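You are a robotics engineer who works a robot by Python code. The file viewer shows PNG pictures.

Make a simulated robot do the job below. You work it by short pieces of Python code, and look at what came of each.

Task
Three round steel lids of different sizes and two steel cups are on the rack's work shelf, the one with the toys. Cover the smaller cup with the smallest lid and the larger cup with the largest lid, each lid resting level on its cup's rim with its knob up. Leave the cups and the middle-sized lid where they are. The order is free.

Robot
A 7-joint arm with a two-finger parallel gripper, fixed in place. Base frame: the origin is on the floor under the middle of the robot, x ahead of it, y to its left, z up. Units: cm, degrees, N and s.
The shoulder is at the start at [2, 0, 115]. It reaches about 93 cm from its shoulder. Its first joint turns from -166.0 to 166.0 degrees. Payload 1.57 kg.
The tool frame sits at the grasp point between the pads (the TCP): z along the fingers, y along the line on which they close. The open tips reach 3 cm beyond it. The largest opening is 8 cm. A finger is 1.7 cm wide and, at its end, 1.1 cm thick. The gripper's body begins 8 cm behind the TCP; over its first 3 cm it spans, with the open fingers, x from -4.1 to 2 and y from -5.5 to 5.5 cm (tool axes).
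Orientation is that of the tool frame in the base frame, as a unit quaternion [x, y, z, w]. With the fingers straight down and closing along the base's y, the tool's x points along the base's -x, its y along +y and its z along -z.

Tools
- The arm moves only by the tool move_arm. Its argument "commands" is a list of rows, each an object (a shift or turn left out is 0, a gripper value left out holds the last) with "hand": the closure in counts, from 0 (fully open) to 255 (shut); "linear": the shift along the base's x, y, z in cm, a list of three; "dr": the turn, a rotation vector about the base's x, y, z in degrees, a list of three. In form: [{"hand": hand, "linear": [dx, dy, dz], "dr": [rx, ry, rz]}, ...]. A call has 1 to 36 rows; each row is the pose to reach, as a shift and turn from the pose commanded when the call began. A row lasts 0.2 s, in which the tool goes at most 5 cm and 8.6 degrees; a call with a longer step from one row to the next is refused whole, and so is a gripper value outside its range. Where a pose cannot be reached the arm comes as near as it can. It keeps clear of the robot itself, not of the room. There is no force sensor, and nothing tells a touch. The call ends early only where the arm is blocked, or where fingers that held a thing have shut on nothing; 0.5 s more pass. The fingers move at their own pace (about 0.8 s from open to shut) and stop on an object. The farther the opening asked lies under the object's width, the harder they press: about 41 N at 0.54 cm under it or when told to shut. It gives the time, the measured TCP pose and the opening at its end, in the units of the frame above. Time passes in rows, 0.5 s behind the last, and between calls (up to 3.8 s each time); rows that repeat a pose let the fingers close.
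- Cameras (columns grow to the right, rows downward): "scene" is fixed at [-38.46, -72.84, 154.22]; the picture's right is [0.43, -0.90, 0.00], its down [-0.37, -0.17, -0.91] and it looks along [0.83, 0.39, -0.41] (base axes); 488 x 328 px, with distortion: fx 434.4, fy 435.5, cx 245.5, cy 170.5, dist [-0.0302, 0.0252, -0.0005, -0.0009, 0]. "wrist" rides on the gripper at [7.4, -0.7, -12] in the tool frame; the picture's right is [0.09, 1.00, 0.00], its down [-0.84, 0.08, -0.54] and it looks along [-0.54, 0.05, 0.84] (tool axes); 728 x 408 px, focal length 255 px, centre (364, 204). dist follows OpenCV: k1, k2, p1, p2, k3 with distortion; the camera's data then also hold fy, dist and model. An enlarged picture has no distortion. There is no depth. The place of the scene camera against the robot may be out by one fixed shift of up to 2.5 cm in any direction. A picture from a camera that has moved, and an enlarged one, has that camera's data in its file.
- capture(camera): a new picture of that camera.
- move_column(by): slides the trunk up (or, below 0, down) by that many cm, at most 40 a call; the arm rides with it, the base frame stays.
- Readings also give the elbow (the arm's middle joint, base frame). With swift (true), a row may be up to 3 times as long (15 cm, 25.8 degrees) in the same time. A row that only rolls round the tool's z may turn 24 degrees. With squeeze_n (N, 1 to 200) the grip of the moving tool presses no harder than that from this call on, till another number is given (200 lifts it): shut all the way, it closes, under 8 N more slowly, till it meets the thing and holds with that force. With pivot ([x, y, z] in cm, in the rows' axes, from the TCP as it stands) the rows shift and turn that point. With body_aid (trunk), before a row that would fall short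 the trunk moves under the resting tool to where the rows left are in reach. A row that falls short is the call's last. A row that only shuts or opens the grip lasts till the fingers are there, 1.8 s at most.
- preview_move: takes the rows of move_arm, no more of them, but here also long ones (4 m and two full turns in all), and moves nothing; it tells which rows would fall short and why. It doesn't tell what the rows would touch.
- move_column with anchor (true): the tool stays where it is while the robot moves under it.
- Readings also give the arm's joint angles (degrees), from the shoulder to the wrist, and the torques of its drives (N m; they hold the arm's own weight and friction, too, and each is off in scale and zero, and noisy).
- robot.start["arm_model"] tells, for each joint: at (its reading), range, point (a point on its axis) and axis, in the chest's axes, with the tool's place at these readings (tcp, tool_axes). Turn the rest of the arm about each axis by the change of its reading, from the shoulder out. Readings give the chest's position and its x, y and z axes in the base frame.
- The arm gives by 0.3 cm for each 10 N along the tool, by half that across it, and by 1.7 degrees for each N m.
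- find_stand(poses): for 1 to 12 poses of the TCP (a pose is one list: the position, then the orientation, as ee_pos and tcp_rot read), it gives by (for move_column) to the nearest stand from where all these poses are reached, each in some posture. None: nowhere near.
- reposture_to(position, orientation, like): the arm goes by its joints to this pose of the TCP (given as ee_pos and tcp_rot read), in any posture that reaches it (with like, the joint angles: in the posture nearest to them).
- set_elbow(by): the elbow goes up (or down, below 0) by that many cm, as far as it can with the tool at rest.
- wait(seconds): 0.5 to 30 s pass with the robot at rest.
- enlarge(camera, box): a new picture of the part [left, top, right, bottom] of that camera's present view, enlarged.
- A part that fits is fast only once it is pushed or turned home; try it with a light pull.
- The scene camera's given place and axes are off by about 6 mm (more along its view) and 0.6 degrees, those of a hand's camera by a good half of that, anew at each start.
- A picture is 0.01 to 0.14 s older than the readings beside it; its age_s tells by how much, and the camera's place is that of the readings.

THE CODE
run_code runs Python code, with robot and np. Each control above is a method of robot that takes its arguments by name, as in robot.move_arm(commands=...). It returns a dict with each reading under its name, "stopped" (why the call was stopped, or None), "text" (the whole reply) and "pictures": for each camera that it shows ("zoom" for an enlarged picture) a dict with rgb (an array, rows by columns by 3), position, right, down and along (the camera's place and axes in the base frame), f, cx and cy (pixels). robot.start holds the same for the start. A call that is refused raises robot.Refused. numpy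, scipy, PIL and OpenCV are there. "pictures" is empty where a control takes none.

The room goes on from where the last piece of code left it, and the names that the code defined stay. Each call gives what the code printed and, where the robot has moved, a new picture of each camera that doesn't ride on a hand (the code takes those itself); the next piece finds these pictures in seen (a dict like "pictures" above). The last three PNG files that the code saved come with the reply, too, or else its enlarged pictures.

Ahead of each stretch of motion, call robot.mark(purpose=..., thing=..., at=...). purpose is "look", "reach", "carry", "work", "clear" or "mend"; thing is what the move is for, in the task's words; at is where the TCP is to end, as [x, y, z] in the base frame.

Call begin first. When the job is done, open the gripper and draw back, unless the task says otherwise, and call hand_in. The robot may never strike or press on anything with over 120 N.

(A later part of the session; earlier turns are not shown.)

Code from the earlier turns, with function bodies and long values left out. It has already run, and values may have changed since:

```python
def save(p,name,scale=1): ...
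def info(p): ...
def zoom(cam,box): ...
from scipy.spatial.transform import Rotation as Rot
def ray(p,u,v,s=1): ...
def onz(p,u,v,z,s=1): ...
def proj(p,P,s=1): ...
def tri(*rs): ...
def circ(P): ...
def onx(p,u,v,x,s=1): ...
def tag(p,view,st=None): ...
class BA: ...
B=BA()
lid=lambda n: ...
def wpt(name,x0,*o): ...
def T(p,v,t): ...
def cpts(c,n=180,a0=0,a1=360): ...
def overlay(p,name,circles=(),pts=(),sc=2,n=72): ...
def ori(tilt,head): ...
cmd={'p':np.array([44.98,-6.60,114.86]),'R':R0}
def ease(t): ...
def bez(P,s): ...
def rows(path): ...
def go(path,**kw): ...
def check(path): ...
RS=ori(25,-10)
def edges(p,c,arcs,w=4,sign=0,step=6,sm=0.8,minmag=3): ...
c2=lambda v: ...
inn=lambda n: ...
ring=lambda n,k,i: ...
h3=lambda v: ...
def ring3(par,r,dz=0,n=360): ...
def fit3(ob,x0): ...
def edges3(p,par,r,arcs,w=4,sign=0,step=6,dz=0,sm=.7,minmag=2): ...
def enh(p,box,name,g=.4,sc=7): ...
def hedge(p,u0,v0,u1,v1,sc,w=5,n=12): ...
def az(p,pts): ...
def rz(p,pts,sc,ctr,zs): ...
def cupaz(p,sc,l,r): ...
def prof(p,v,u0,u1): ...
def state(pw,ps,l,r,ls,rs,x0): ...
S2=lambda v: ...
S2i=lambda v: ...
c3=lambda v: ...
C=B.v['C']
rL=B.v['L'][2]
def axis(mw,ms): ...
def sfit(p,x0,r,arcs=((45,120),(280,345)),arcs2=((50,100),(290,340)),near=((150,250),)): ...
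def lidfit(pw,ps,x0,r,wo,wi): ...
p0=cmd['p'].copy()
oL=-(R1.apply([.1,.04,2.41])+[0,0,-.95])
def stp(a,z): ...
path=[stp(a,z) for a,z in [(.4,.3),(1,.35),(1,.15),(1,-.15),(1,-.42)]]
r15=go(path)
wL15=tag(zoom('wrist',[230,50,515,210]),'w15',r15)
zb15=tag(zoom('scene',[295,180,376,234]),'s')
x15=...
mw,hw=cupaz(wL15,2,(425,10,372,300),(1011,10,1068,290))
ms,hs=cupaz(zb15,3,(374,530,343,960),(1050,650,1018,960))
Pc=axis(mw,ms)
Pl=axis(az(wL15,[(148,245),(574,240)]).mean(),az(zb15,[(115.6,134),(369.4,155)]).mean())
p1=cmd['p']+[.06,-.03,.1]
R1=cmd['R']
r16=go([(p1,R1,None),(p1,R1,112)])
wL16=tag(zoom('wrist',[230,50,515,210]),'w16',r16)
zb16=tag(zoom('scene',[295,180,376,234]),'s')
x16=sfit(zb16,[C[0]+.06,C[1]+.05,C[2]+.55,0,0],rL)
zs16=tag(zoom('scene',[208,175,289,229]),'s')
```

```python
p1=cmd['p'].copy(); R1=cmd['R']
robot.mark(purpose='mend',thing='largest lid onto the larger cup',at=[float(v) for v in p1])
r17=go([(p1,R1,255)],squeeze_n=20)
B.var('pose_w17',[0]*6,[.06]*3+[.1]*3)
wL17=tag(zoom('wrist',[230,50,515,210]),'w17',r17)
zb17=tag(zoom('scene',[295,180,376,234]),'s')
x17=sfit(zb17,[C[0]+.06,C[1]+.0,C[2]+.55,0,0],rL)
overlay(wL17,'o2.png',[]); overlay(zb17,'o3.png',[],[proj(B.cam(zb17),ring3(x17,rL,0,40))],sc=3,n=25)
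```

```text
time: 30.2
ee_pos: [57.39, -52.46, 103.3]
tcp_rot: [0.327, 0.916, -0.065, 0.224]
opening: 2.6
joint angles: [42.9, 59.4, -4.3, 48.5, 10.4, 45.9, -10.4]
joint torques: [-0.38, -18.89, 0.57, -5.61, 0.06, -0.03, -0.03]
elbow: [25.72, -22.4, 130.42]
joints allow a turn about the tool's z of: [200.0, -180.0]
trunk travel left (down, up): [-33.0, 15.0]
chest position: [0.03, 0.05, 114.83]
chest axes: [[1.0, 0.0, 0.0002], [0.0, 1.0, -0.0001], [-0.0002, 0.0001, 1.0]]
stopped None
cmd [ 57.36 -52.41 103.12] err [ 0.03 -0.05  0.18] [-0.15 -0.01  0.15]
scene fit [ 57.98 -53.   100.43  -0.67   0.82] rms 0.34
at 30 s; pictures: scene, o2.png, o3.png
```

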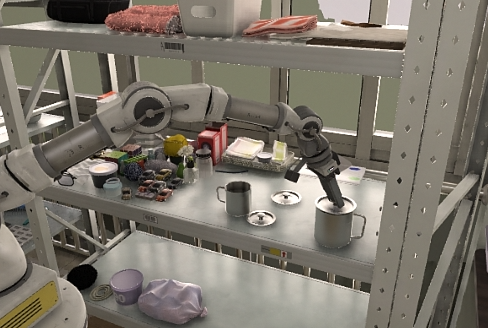

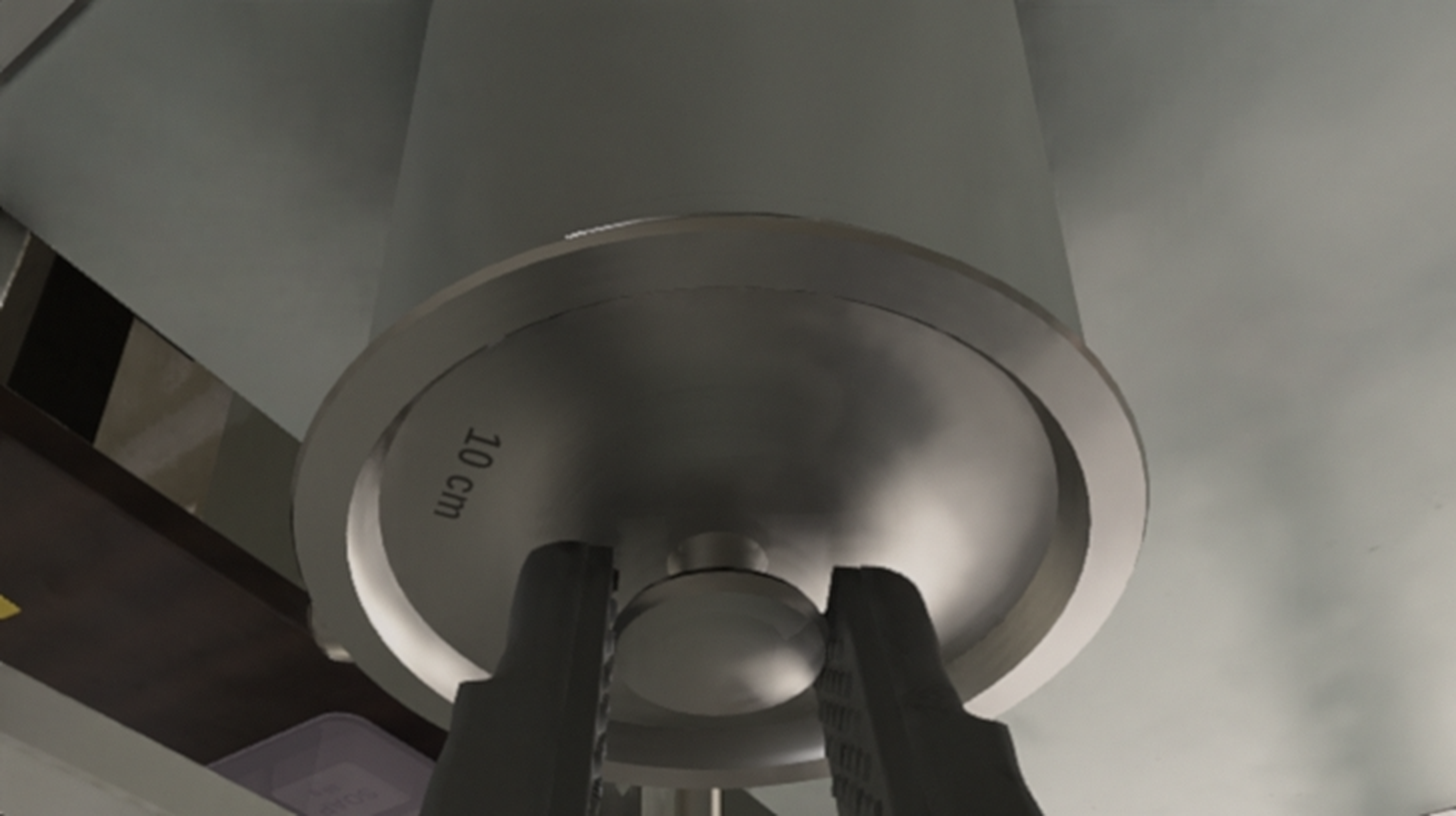

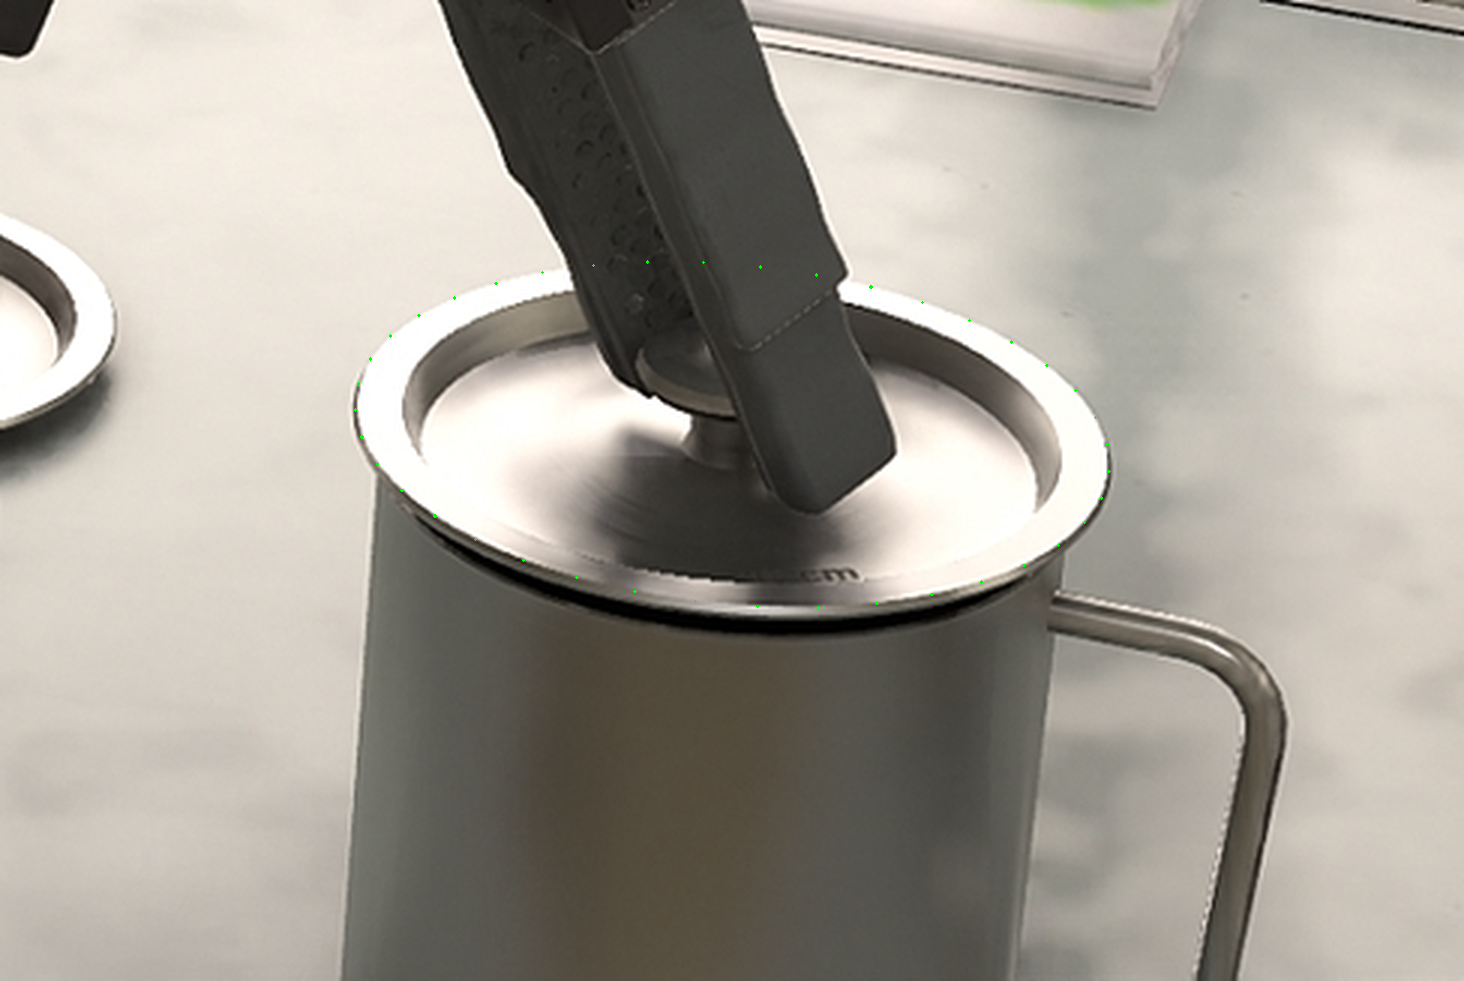

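```python
p1=cmd['p']+[0,0,.32]; R1=cmd['R']
robot.mark(purpose='clear',thing='largest lid',at=[float(v) for v in p1])
r18=go([(p1,R1,None),(p1+[0,0,.02],R1,None),(p1+[0,0,.02],R1,122)])
B.var('pose_w18',[0]*6,[.06]*3+[.1]*3)
wL18=tag(zoom('wrist',[230,50,515,210]),'w18',r18)
zb18=tag(zoom('scene',[295,180,376,234]),'s')
x18=sfit(zb18,[C[0]+.06,C[1]+.0,C[2]+.55,0,0],rL)
overlay(wL18,'o2.png',[]); overlay(zb18,'o3.png',[],[proj(B.cam(zb18),ring3(x18,rL,0,40))],sc=3,n=25)
```

```text
time: 31.0
ee_pos: [57.28, -52.32, 103.36]
tcp_rot: [0.327, 0.916, -0.064, 0.222]
opening: 4.15
joint angles: [42.9, 59.2, -4.3, 48.2, 10.4, 46.4, -10.4]
joint torques: [0.06, -21.1, 0.46, -6.91, 0.11, -0.46, -0.08]
elbow: [25.94, -22.29, 130.46]
joints allow a turn about the tool's z of: [200.0, -180.0]
trunk travel left (down, up): [-33.0, 15.0]
chest position: [0.04, 0.04, 114.83]
chest axes: [[1.0, 0.0, 0.0], [0.0, 1.0, 0.0], [0.0, 0.0, 1.0]]
stopped None
cmd [ 57.36 -52.41 103.46] err [-0.08  0.09 -0.1 ] [0.03 0.17 0.16]
scene fit [ 57.97 -52.97 100.39  -1.55   2.56] rms 0.87
at 31 s; pictures: scene, o2.png, o3.png
```

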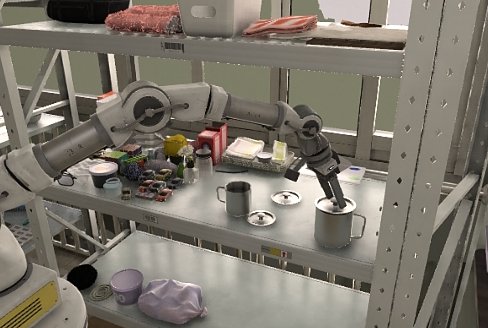

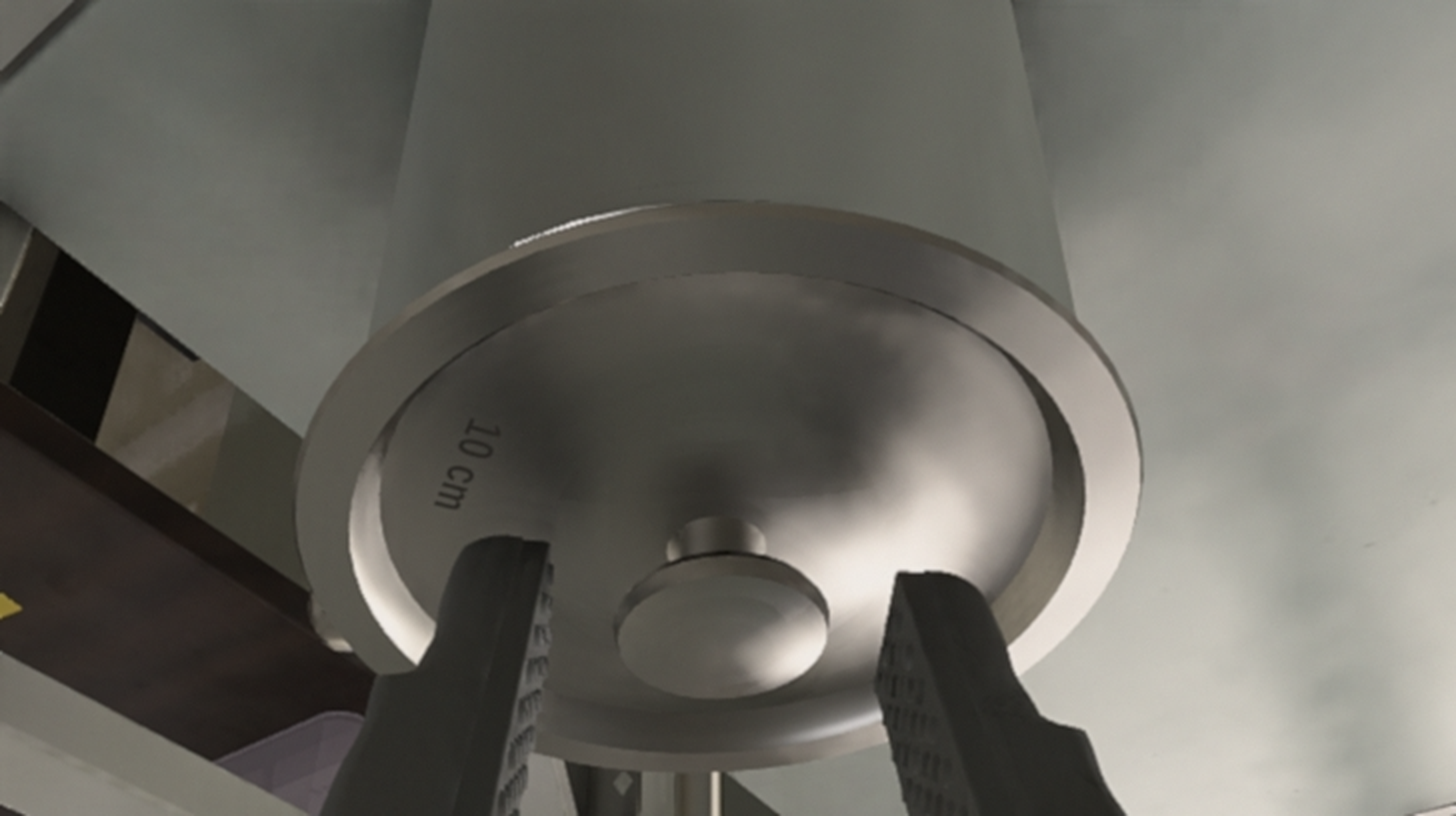

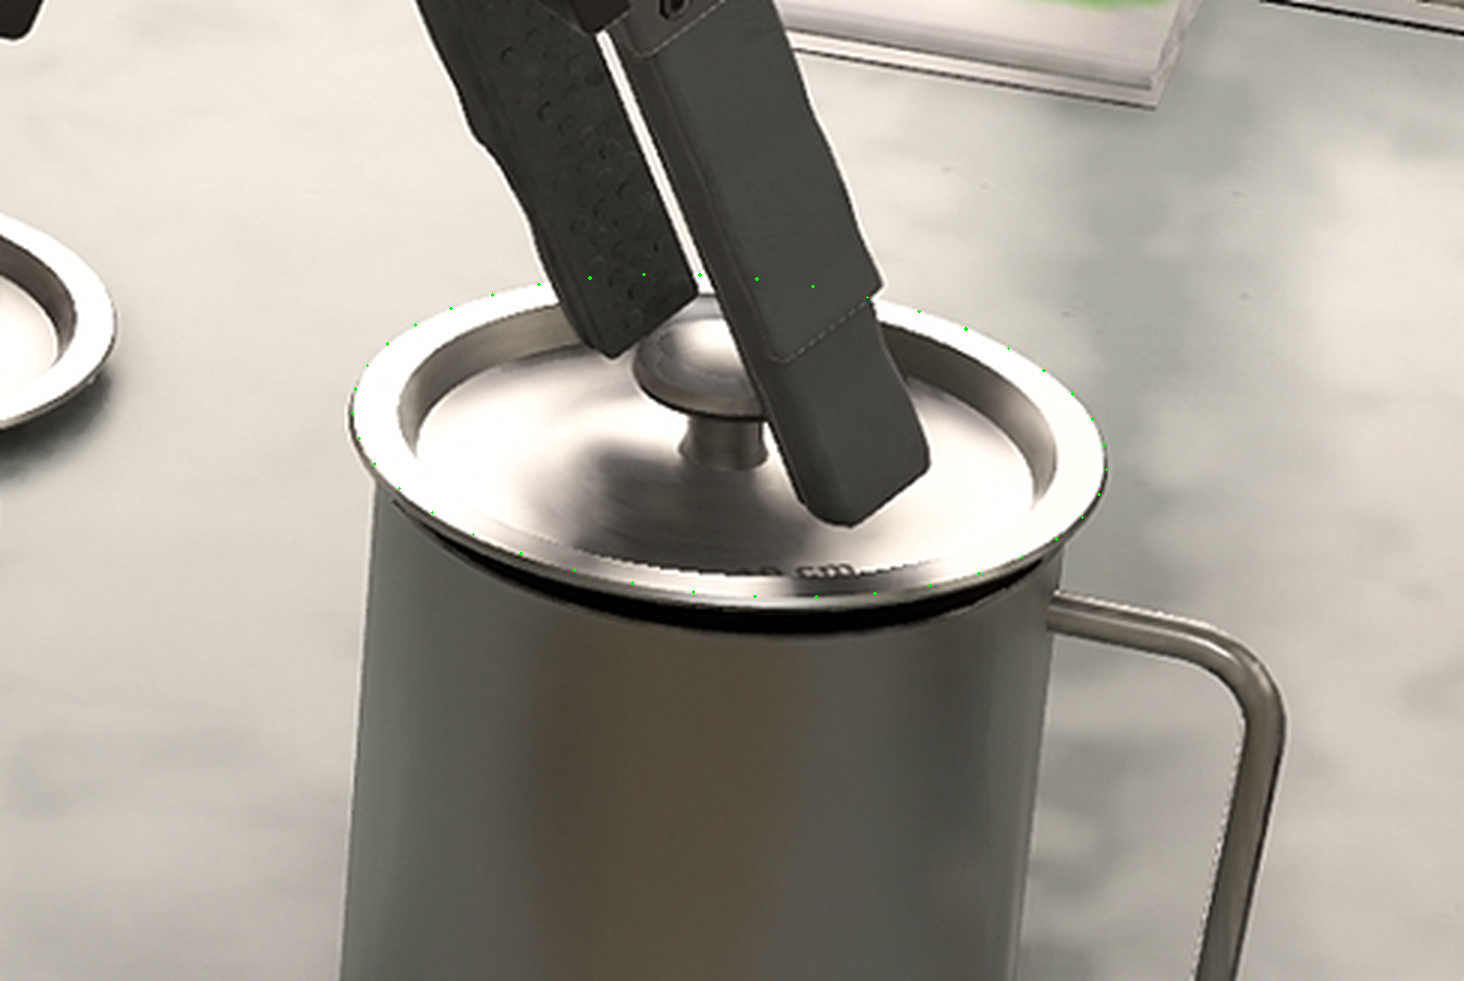

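```python
p0=cmd['p'].copy(); R1=cmd['R']
u51=np.array([np.cos(np.radians(51)),np.sin(np.radians(51)),0]); u31=np.array([np.cos(np.radians(28)),np.sin(np.radians(28)),0]); zz_=np.array([0,0,.13])
a=p0+zz_+.68*u51
path=[(q,R1,None) for q in (p0+zz_+.45*u51,a,a+.17*u31,a+.32*u31,a+.38*u31,a+.1*u31-.25*u51)]
robot.mark(purpose='mend',thing='largest lid onto the larger cup',at=[float(v) for v in path[-1][0]])
r19=go(path)
B.var('pose_w19',[0]*6,[.06]*3+[.1]*3)
wL19=tag(zoom('wrist',[230,50,515,210]),'w19',r19)
zb19=tag(zoom('scene',[295,180,376,234]),'s')
x19=sfit(zb19,[C[0]+.2,C[1]+.1,C[2]+.45,0,0],rL)
overlay(wL19,'o2.png',[]); overlay(zb19,'o3.png',[],[proj(B.cam(zb19),ring3(x19,rL,0,40))],sc=3,n=25)
```

```text
time: 32.6
ee_pos: [57.8, -51.98, 103.74]
tcp_rot: [0.327, 0.916, -0.064, 0.222]
opening: 4.15
joint angles: [42.3, 59.3, -4.5, 48.0, 10.3, 46.6, -9.8]
joint torques: [0.55, -20.95, 0.73, -6.78, 0.1, -0.43, -0.12]
elbow: [25.99, -22.23, 130.09]
joints allow a turn about the tool's z of: [200.0, -180.0]
trunk travel left (down, up): [-33.0, 15.0]
chest position: [0.04, 0.04, 114.83]
chest axes: [[1.0, 0.0, 0.0], [0.0, 1.0, 0.0], [0.0, 0.0, 1.0]]
stopped None
cmd [ 57.72 -52.03 103.59] err [0.08 0.05 0.15] [0.03 0.17 0.16]
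scene fit [ 58.1  -52.81 100.46  -1.75   2.07] rms 0.42
at 33 s; pictures: scene, o2.png, o3.png
```

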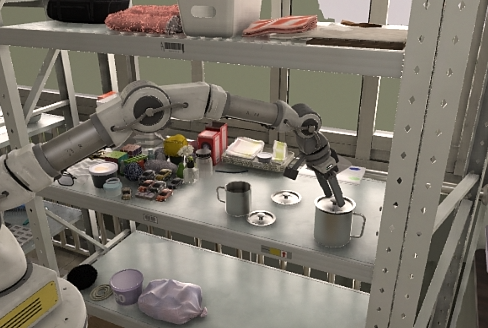

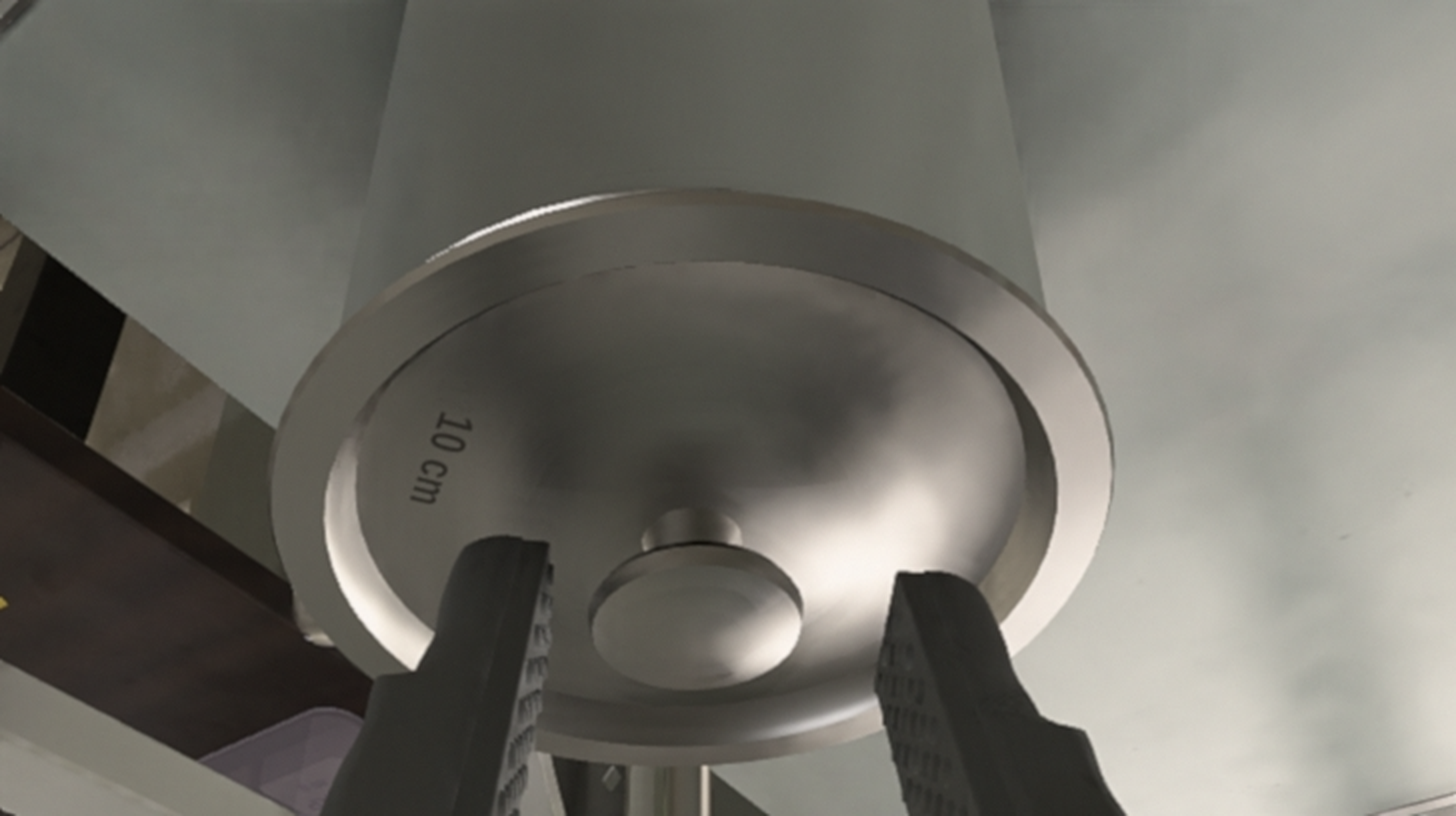

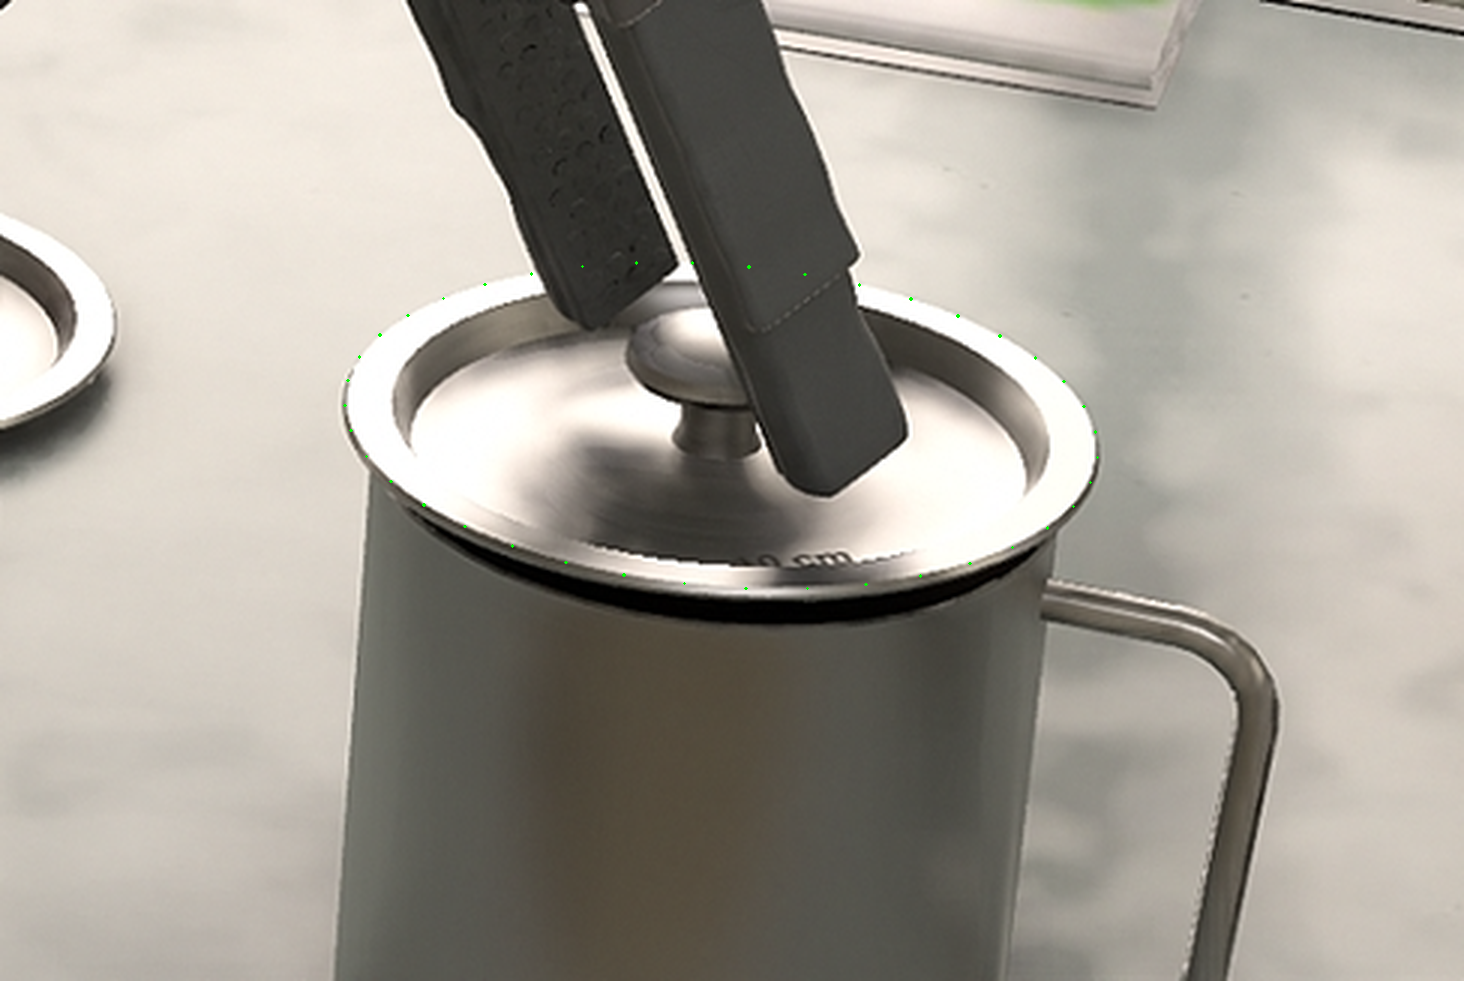

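```python
gS2=np.array([*B.v['S2'],B.v['kS'][2]+.1])-RS.apply([0,0,2.3]); preS2=gS2+[-.4,-.1,3.5]
print(gS2)
p0=cmd['p'].copy(); R1=cmd['R']; rv=(RS*R1.inv()).as_rotvec()
N=15; path=[]
for i in range(1,N+1):
    s=ease(i/N); a=ease((s-.13)/.6)
    path.append((bez([p0,p0+[-.4,0.0,6.5],p0+[-.4,1,7],preS2+[-1.5,-2.5,8],preS2],s),Rot.from_rotvec(rv*a)*R1,122+10*a))
ok=True; Cn=np.array([58.2,-52.8]); cs=B.v['c3']
for p,R,h in path:
    m=9
    for sg in (-1,1):
        t=p+R.apply([.8,sg*2.6,3]); d=np.linalg.norm(t[:2]-Cn)
        if d<2.0 and t[2]<102.5: ok=False
        if 3.8<d<6.5 and t[2]<101.7: ok=False
    for zt in np.arange(-8,3.1,.5):
        for xt in (-.85,.85):
            t=p+R.apply([xt,2.0+1.55,zt]); m=min(m,np.hypot(max(np.linalg.norm(t[:2]-cs)-3.85,0),max(t[2]-97.85,0)))
    t=p+R.apply([.8,0,3]); print(t.round(1),round(float(np.linalg.norm(t[:2]-Cn)),1),round(m,2),(p+R.apply([0,0,-22.5])).round(1)); ok&=m>.9
pv=robot.preview_move(commands=rows(path))['text']; assert ok and 'every row' in pv
robot.mark(purpose='reach',thing='smallest lid',at=[float(v) for v in gS2])
r20=go(path)
B.var('pose_w20',[0]*6,[.06]*3+[.1]*3)
w20=tag(robot.capture(camera='wrist')['pictures']['wrist'],'w20',r20)
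wS20=tag(zoom('wrist',[275,80,465,187]),'w20',r20)
zb20=tag(zoom('scene',[295,180,376,234]),'s')
x20=sfit(zb20,[C[0]+.3,C[1]+.15,C[2]+.55,-1.7,2],rL)
overlay(w20,'o1.png',[S2(B.v),c3(B.v),lid('M')(B.v)]); overlay(wS20,'o2.png',[S2(B.v)]); overlay(zb20,'o3.png',[],sc=3)
```

```text
[ 58.14852701 -32.16635661  93.71116403]
[ 58.3 -52.4 100.9] 0.4 9 [ 49.4 -46.1 124. ]
[ 58.2 -52.3 101.7] 0.5 9 [ 49.4 -46.1 124.8]
[ 58.1 -52.2 102.9] 0.6 9 [ 49.3 -46.  126. ]
[ 58.  -51.9 104. ] 0.9 9 [ 49.2 -45.7 127.1]
[ 57.9 -51.1 104.9] 1.7 9 [ 48.9 -45.4 128. ]
[ 57.8 -49.7 105.3] 3.1 9 [ 48.4 -44.8 128.5]
[ 57.7 -47.6 105.1] 5.2 9 [ 48.  -43.7 128.4]
[ 57.6 -44.8 104.3] 8.0 9 [ 47.7 -42.1 127.7]
[ 57.5 -41.7 102.9] 11.1 9 [ 47.6 -39.7 126.4]
[ 57.5 -38.7 101.2] 14.1 8.17 [ 47.6 -36.9 124.6]
[ 57.6 -36.1  99.2] 16.7 5.14 [ 47.7 -34.3 122.7]
[ 57.8 -34.2  97.3] 18.6 2.92 [ 47.9 -32.4 120.7]
[ 58.  -33.   95.7] 19.8 1.76 [ 48.1 -31.3 119.1]
[ 58.2 -32.5  94.6] 20.3 1.21 [ 48.3 -30.8 118. ]
[ 58.3 -32.4  94.2] 20.4 1.05 [ 48.4 -30.6 117.6]
time: 36.1
ee_pos: [57.64, -32.25, 97.18]
tcp_rot: [0.085, 0.972, -0.019, 0.218]
opening: 3.84
joint angles: [38.6, 45.5, 7.8, 87.2, 10.8, 24.7, -33.1]
joint torques: [-0.13, -17.43, 1.4, -6.0, 0.09, -0.29, -0.05]
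elbow: [24.03, -16.94, 137.85]
joints allow a turn about the tool's z of: [240.0, -190.0]
trunk travel left (down, up): [-33.0, 15.0]
chest position: [0.04, 0.04, 114.83]
chest axes: [[1.0, 0.0, 0.0], [0.0, 1.0, 0.0], [0.0, 0.0, 1.0]]
stopped None
cmd [ 57.75 -32.27  97.21] err [-0.11  0.02 -0.03] [-0.04 -0.28  0.01]
scene fit [ 58.21 -52.78 100.47  -2.08   3.22] rms 0.71
at 36 s; pictures: scene, o1.png, o2.png, o3.png
```

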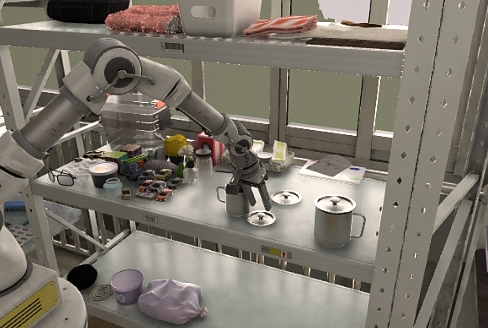

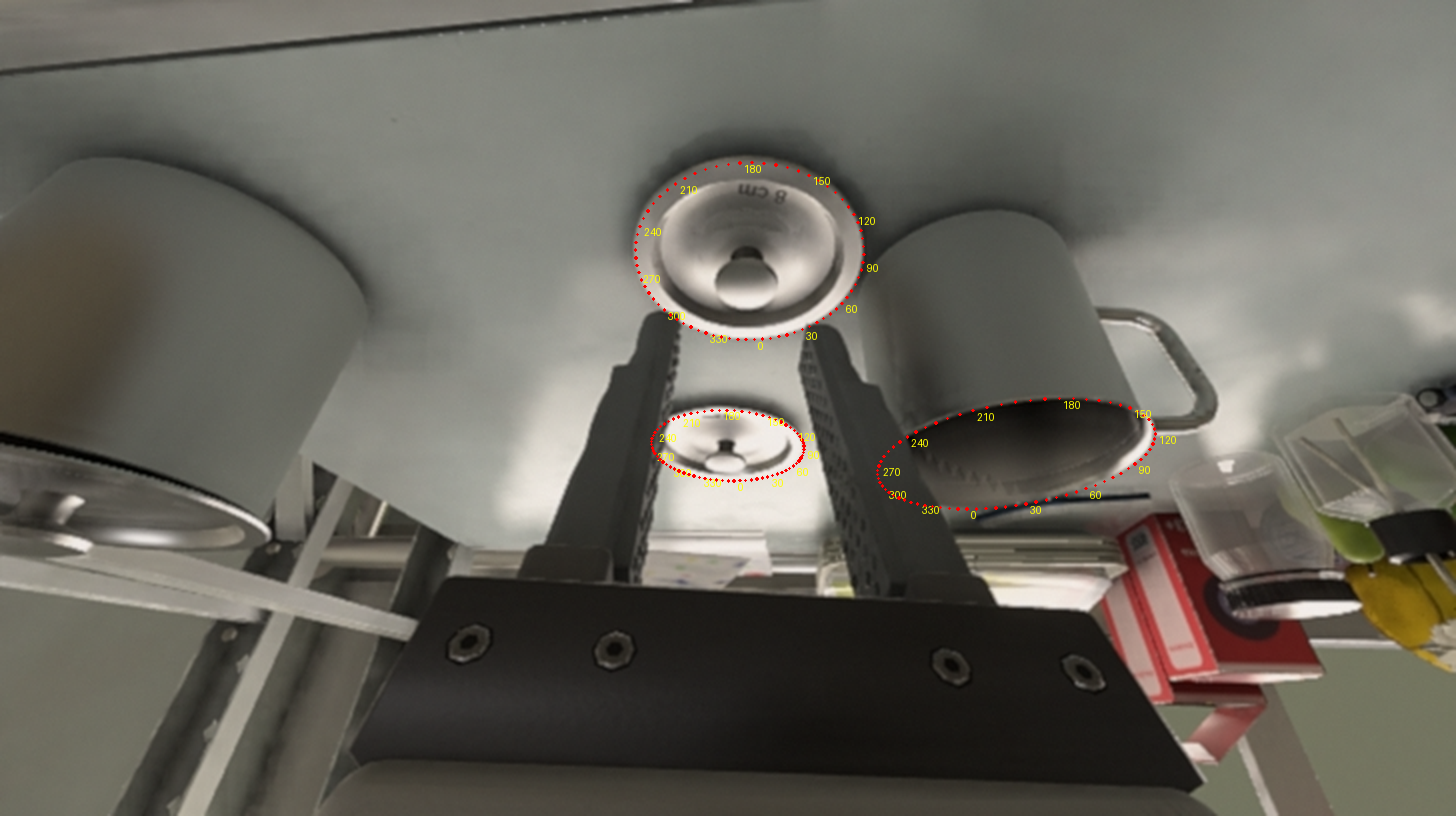

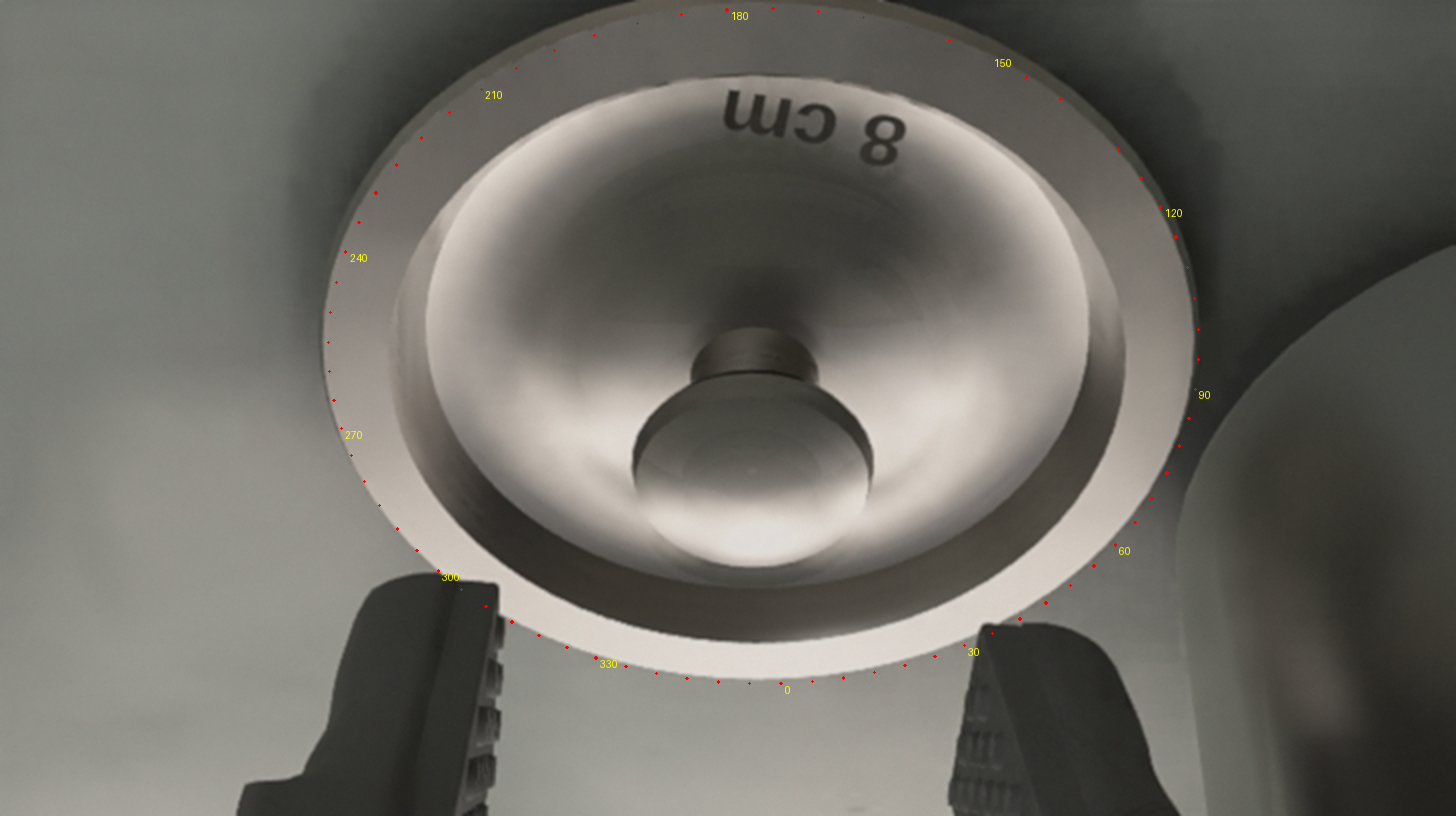

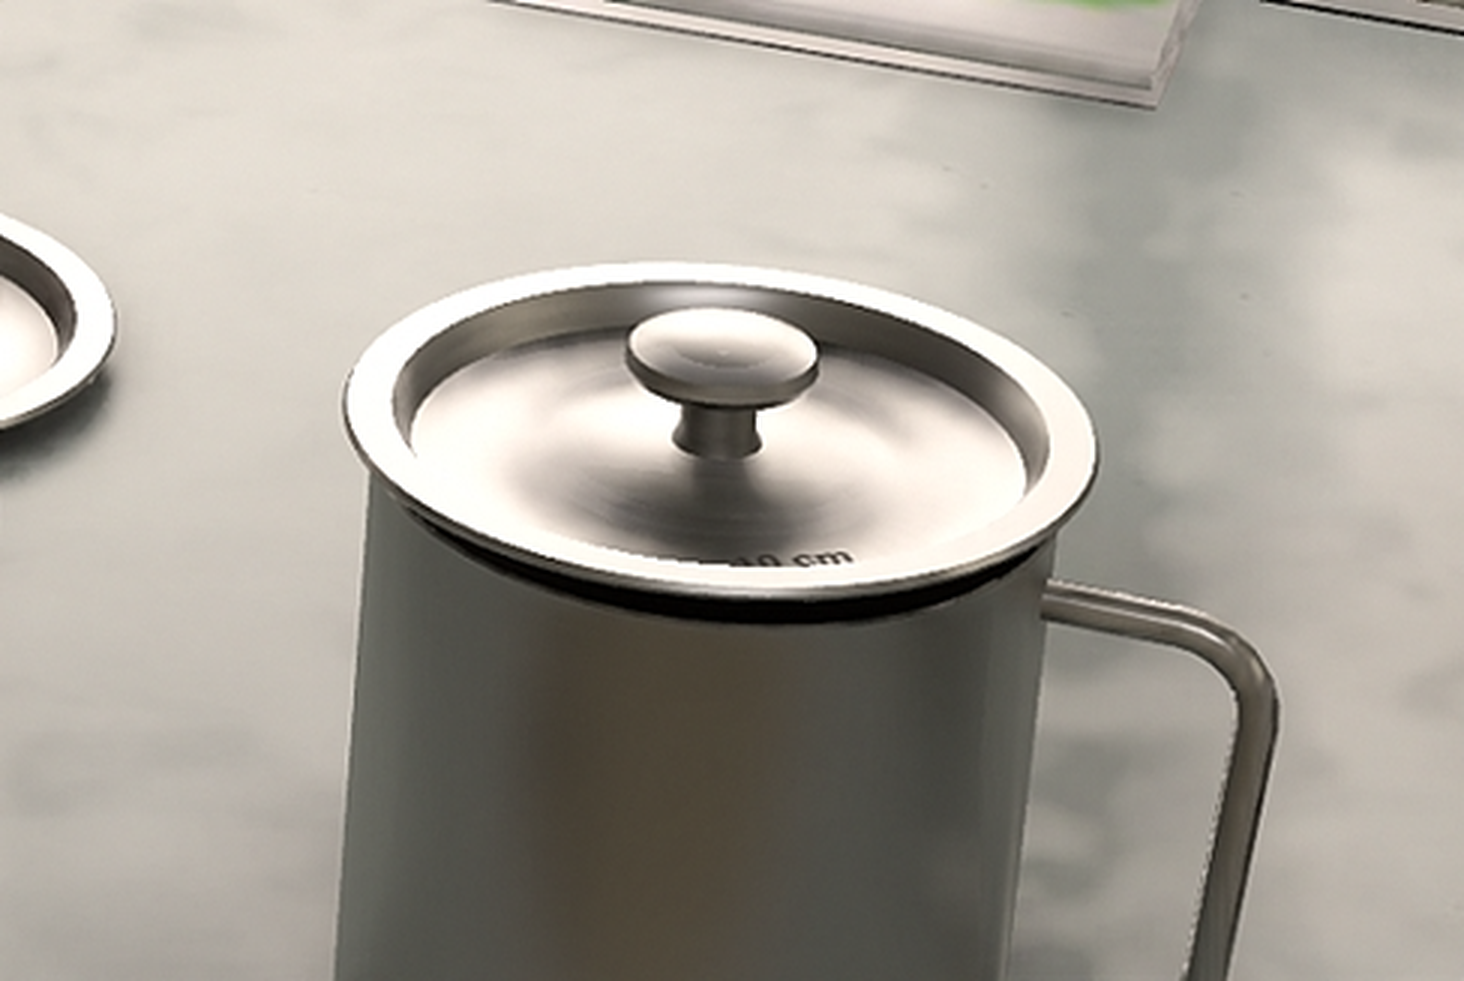

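```python
wL20=tag(zoom('wrist',[0,195,160,285]),'w20',r20); wc20=tag(zoom('wrist',[430,180,600,276]),'w20',r20); wM20=tag(zoom('wrist',[305,190,426,258]),'w20',r20)
B.circle('S2w20',wS20,edges(wS20,S2(B.v),[(-40,20),(50,100),(255,290)],w=6,sign=-1,step=10),1,S2,1)
B.circle('S2iw20',wS20,[(755,75),(600,103),(910,104),(760,642)],2,S2i,1)
B.circle('Mw20',wM20,edges(wM20,inn('M')(B.v),[(-70,-35),(25,70)],w=6,sign=1,step=10),1,inn('M'),1.5)
B.solve(False); print(B.v['pose_w20'].round(2),B.v['S2'],B.v['c3'])
e20=B.tool(w20)[0]+B.tool(w20)[1]@[0,0,2.3]-cmd['p']-RS.apply([0,0,2.3]); print(e20)
gS2=np.array([*B.v['S2'],B.v['kS'][2]+.1])-RS.apply([0,0,2.3])-e20*.6
p0=cmd['p'].copy(); N=5
path=[(bez([p0,gS2+[-.1,0,1.6],gS2],ease(i/N)),RS,None) for i in range(1,N+1)]+[(gS2,RS,255)]
robot.mark(purpose='reach',thing='smallest lid',at=[float(v) for v in gS2])
r21=go(path,squeeze_n=35)
B.var('pose_w21',[0]*6,[.06]*3+[.1]*3)
w21=tag(robot.capture(camera='wrist')['pictures']['wrist'],'w21',r21)
wS21=tag(zoom('wrist',[250,70,495,207]),'w21',r21); wL21=tag(zoom('wrist',[0,260,170,356]),'w21',r21)
overlay(w21,'o1.png',[S2(B.v),c3(B.v)]); overlay(wS21,'o2.png',[S2(B.v)]); overlay(wL21,'o3.png',[(C[0]+.25,C[1]+.22,C[2],C[3])],[proj(B.cam(wL21),ring3(x19,rL,0,40))])
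```

```text
[ 0.01  0.04  0.04  0.01 -0.08  0.05] [ 59.11557709 -32.34233889] [ 61.23155487 -24.29973944]
[-0.08560374  0.05897887  0.01863698]
time: 38.0
ee_pos: [58.16, -32.2, 93.71]
tcp_rot: [0.086, 0.972, -0.019, 0.218]
opening: 2.16
joint angles: [38.6, 49.6, 8.2, 86.3, 10.7, 21.5, -33.7]
joint torques: [0.01, -18.29, 2.02, -5.31, 0.13, -0.41, -0.07]
elbow: [25.37, -18.19, 135.88]
joints allow a turn about the tool's z of: [240.0, -190.0]
trunk travel left (down, up): [-33.0, 15.0]
chest position: [0.04, 0.04, 114.83]
chest axes: [[1.0, 0.0, 0.0], [0.0, 1.0, 0.0], [0.0, 0.0, 1.0]]
stopped None
cmd [ 58.21 -32.21  93.68] err [-0.05  0.01  0.03] [-0.02 -0.28 -0.11]
at 38 s; pictures: scene, o1.png, o2.png, o3.png
```

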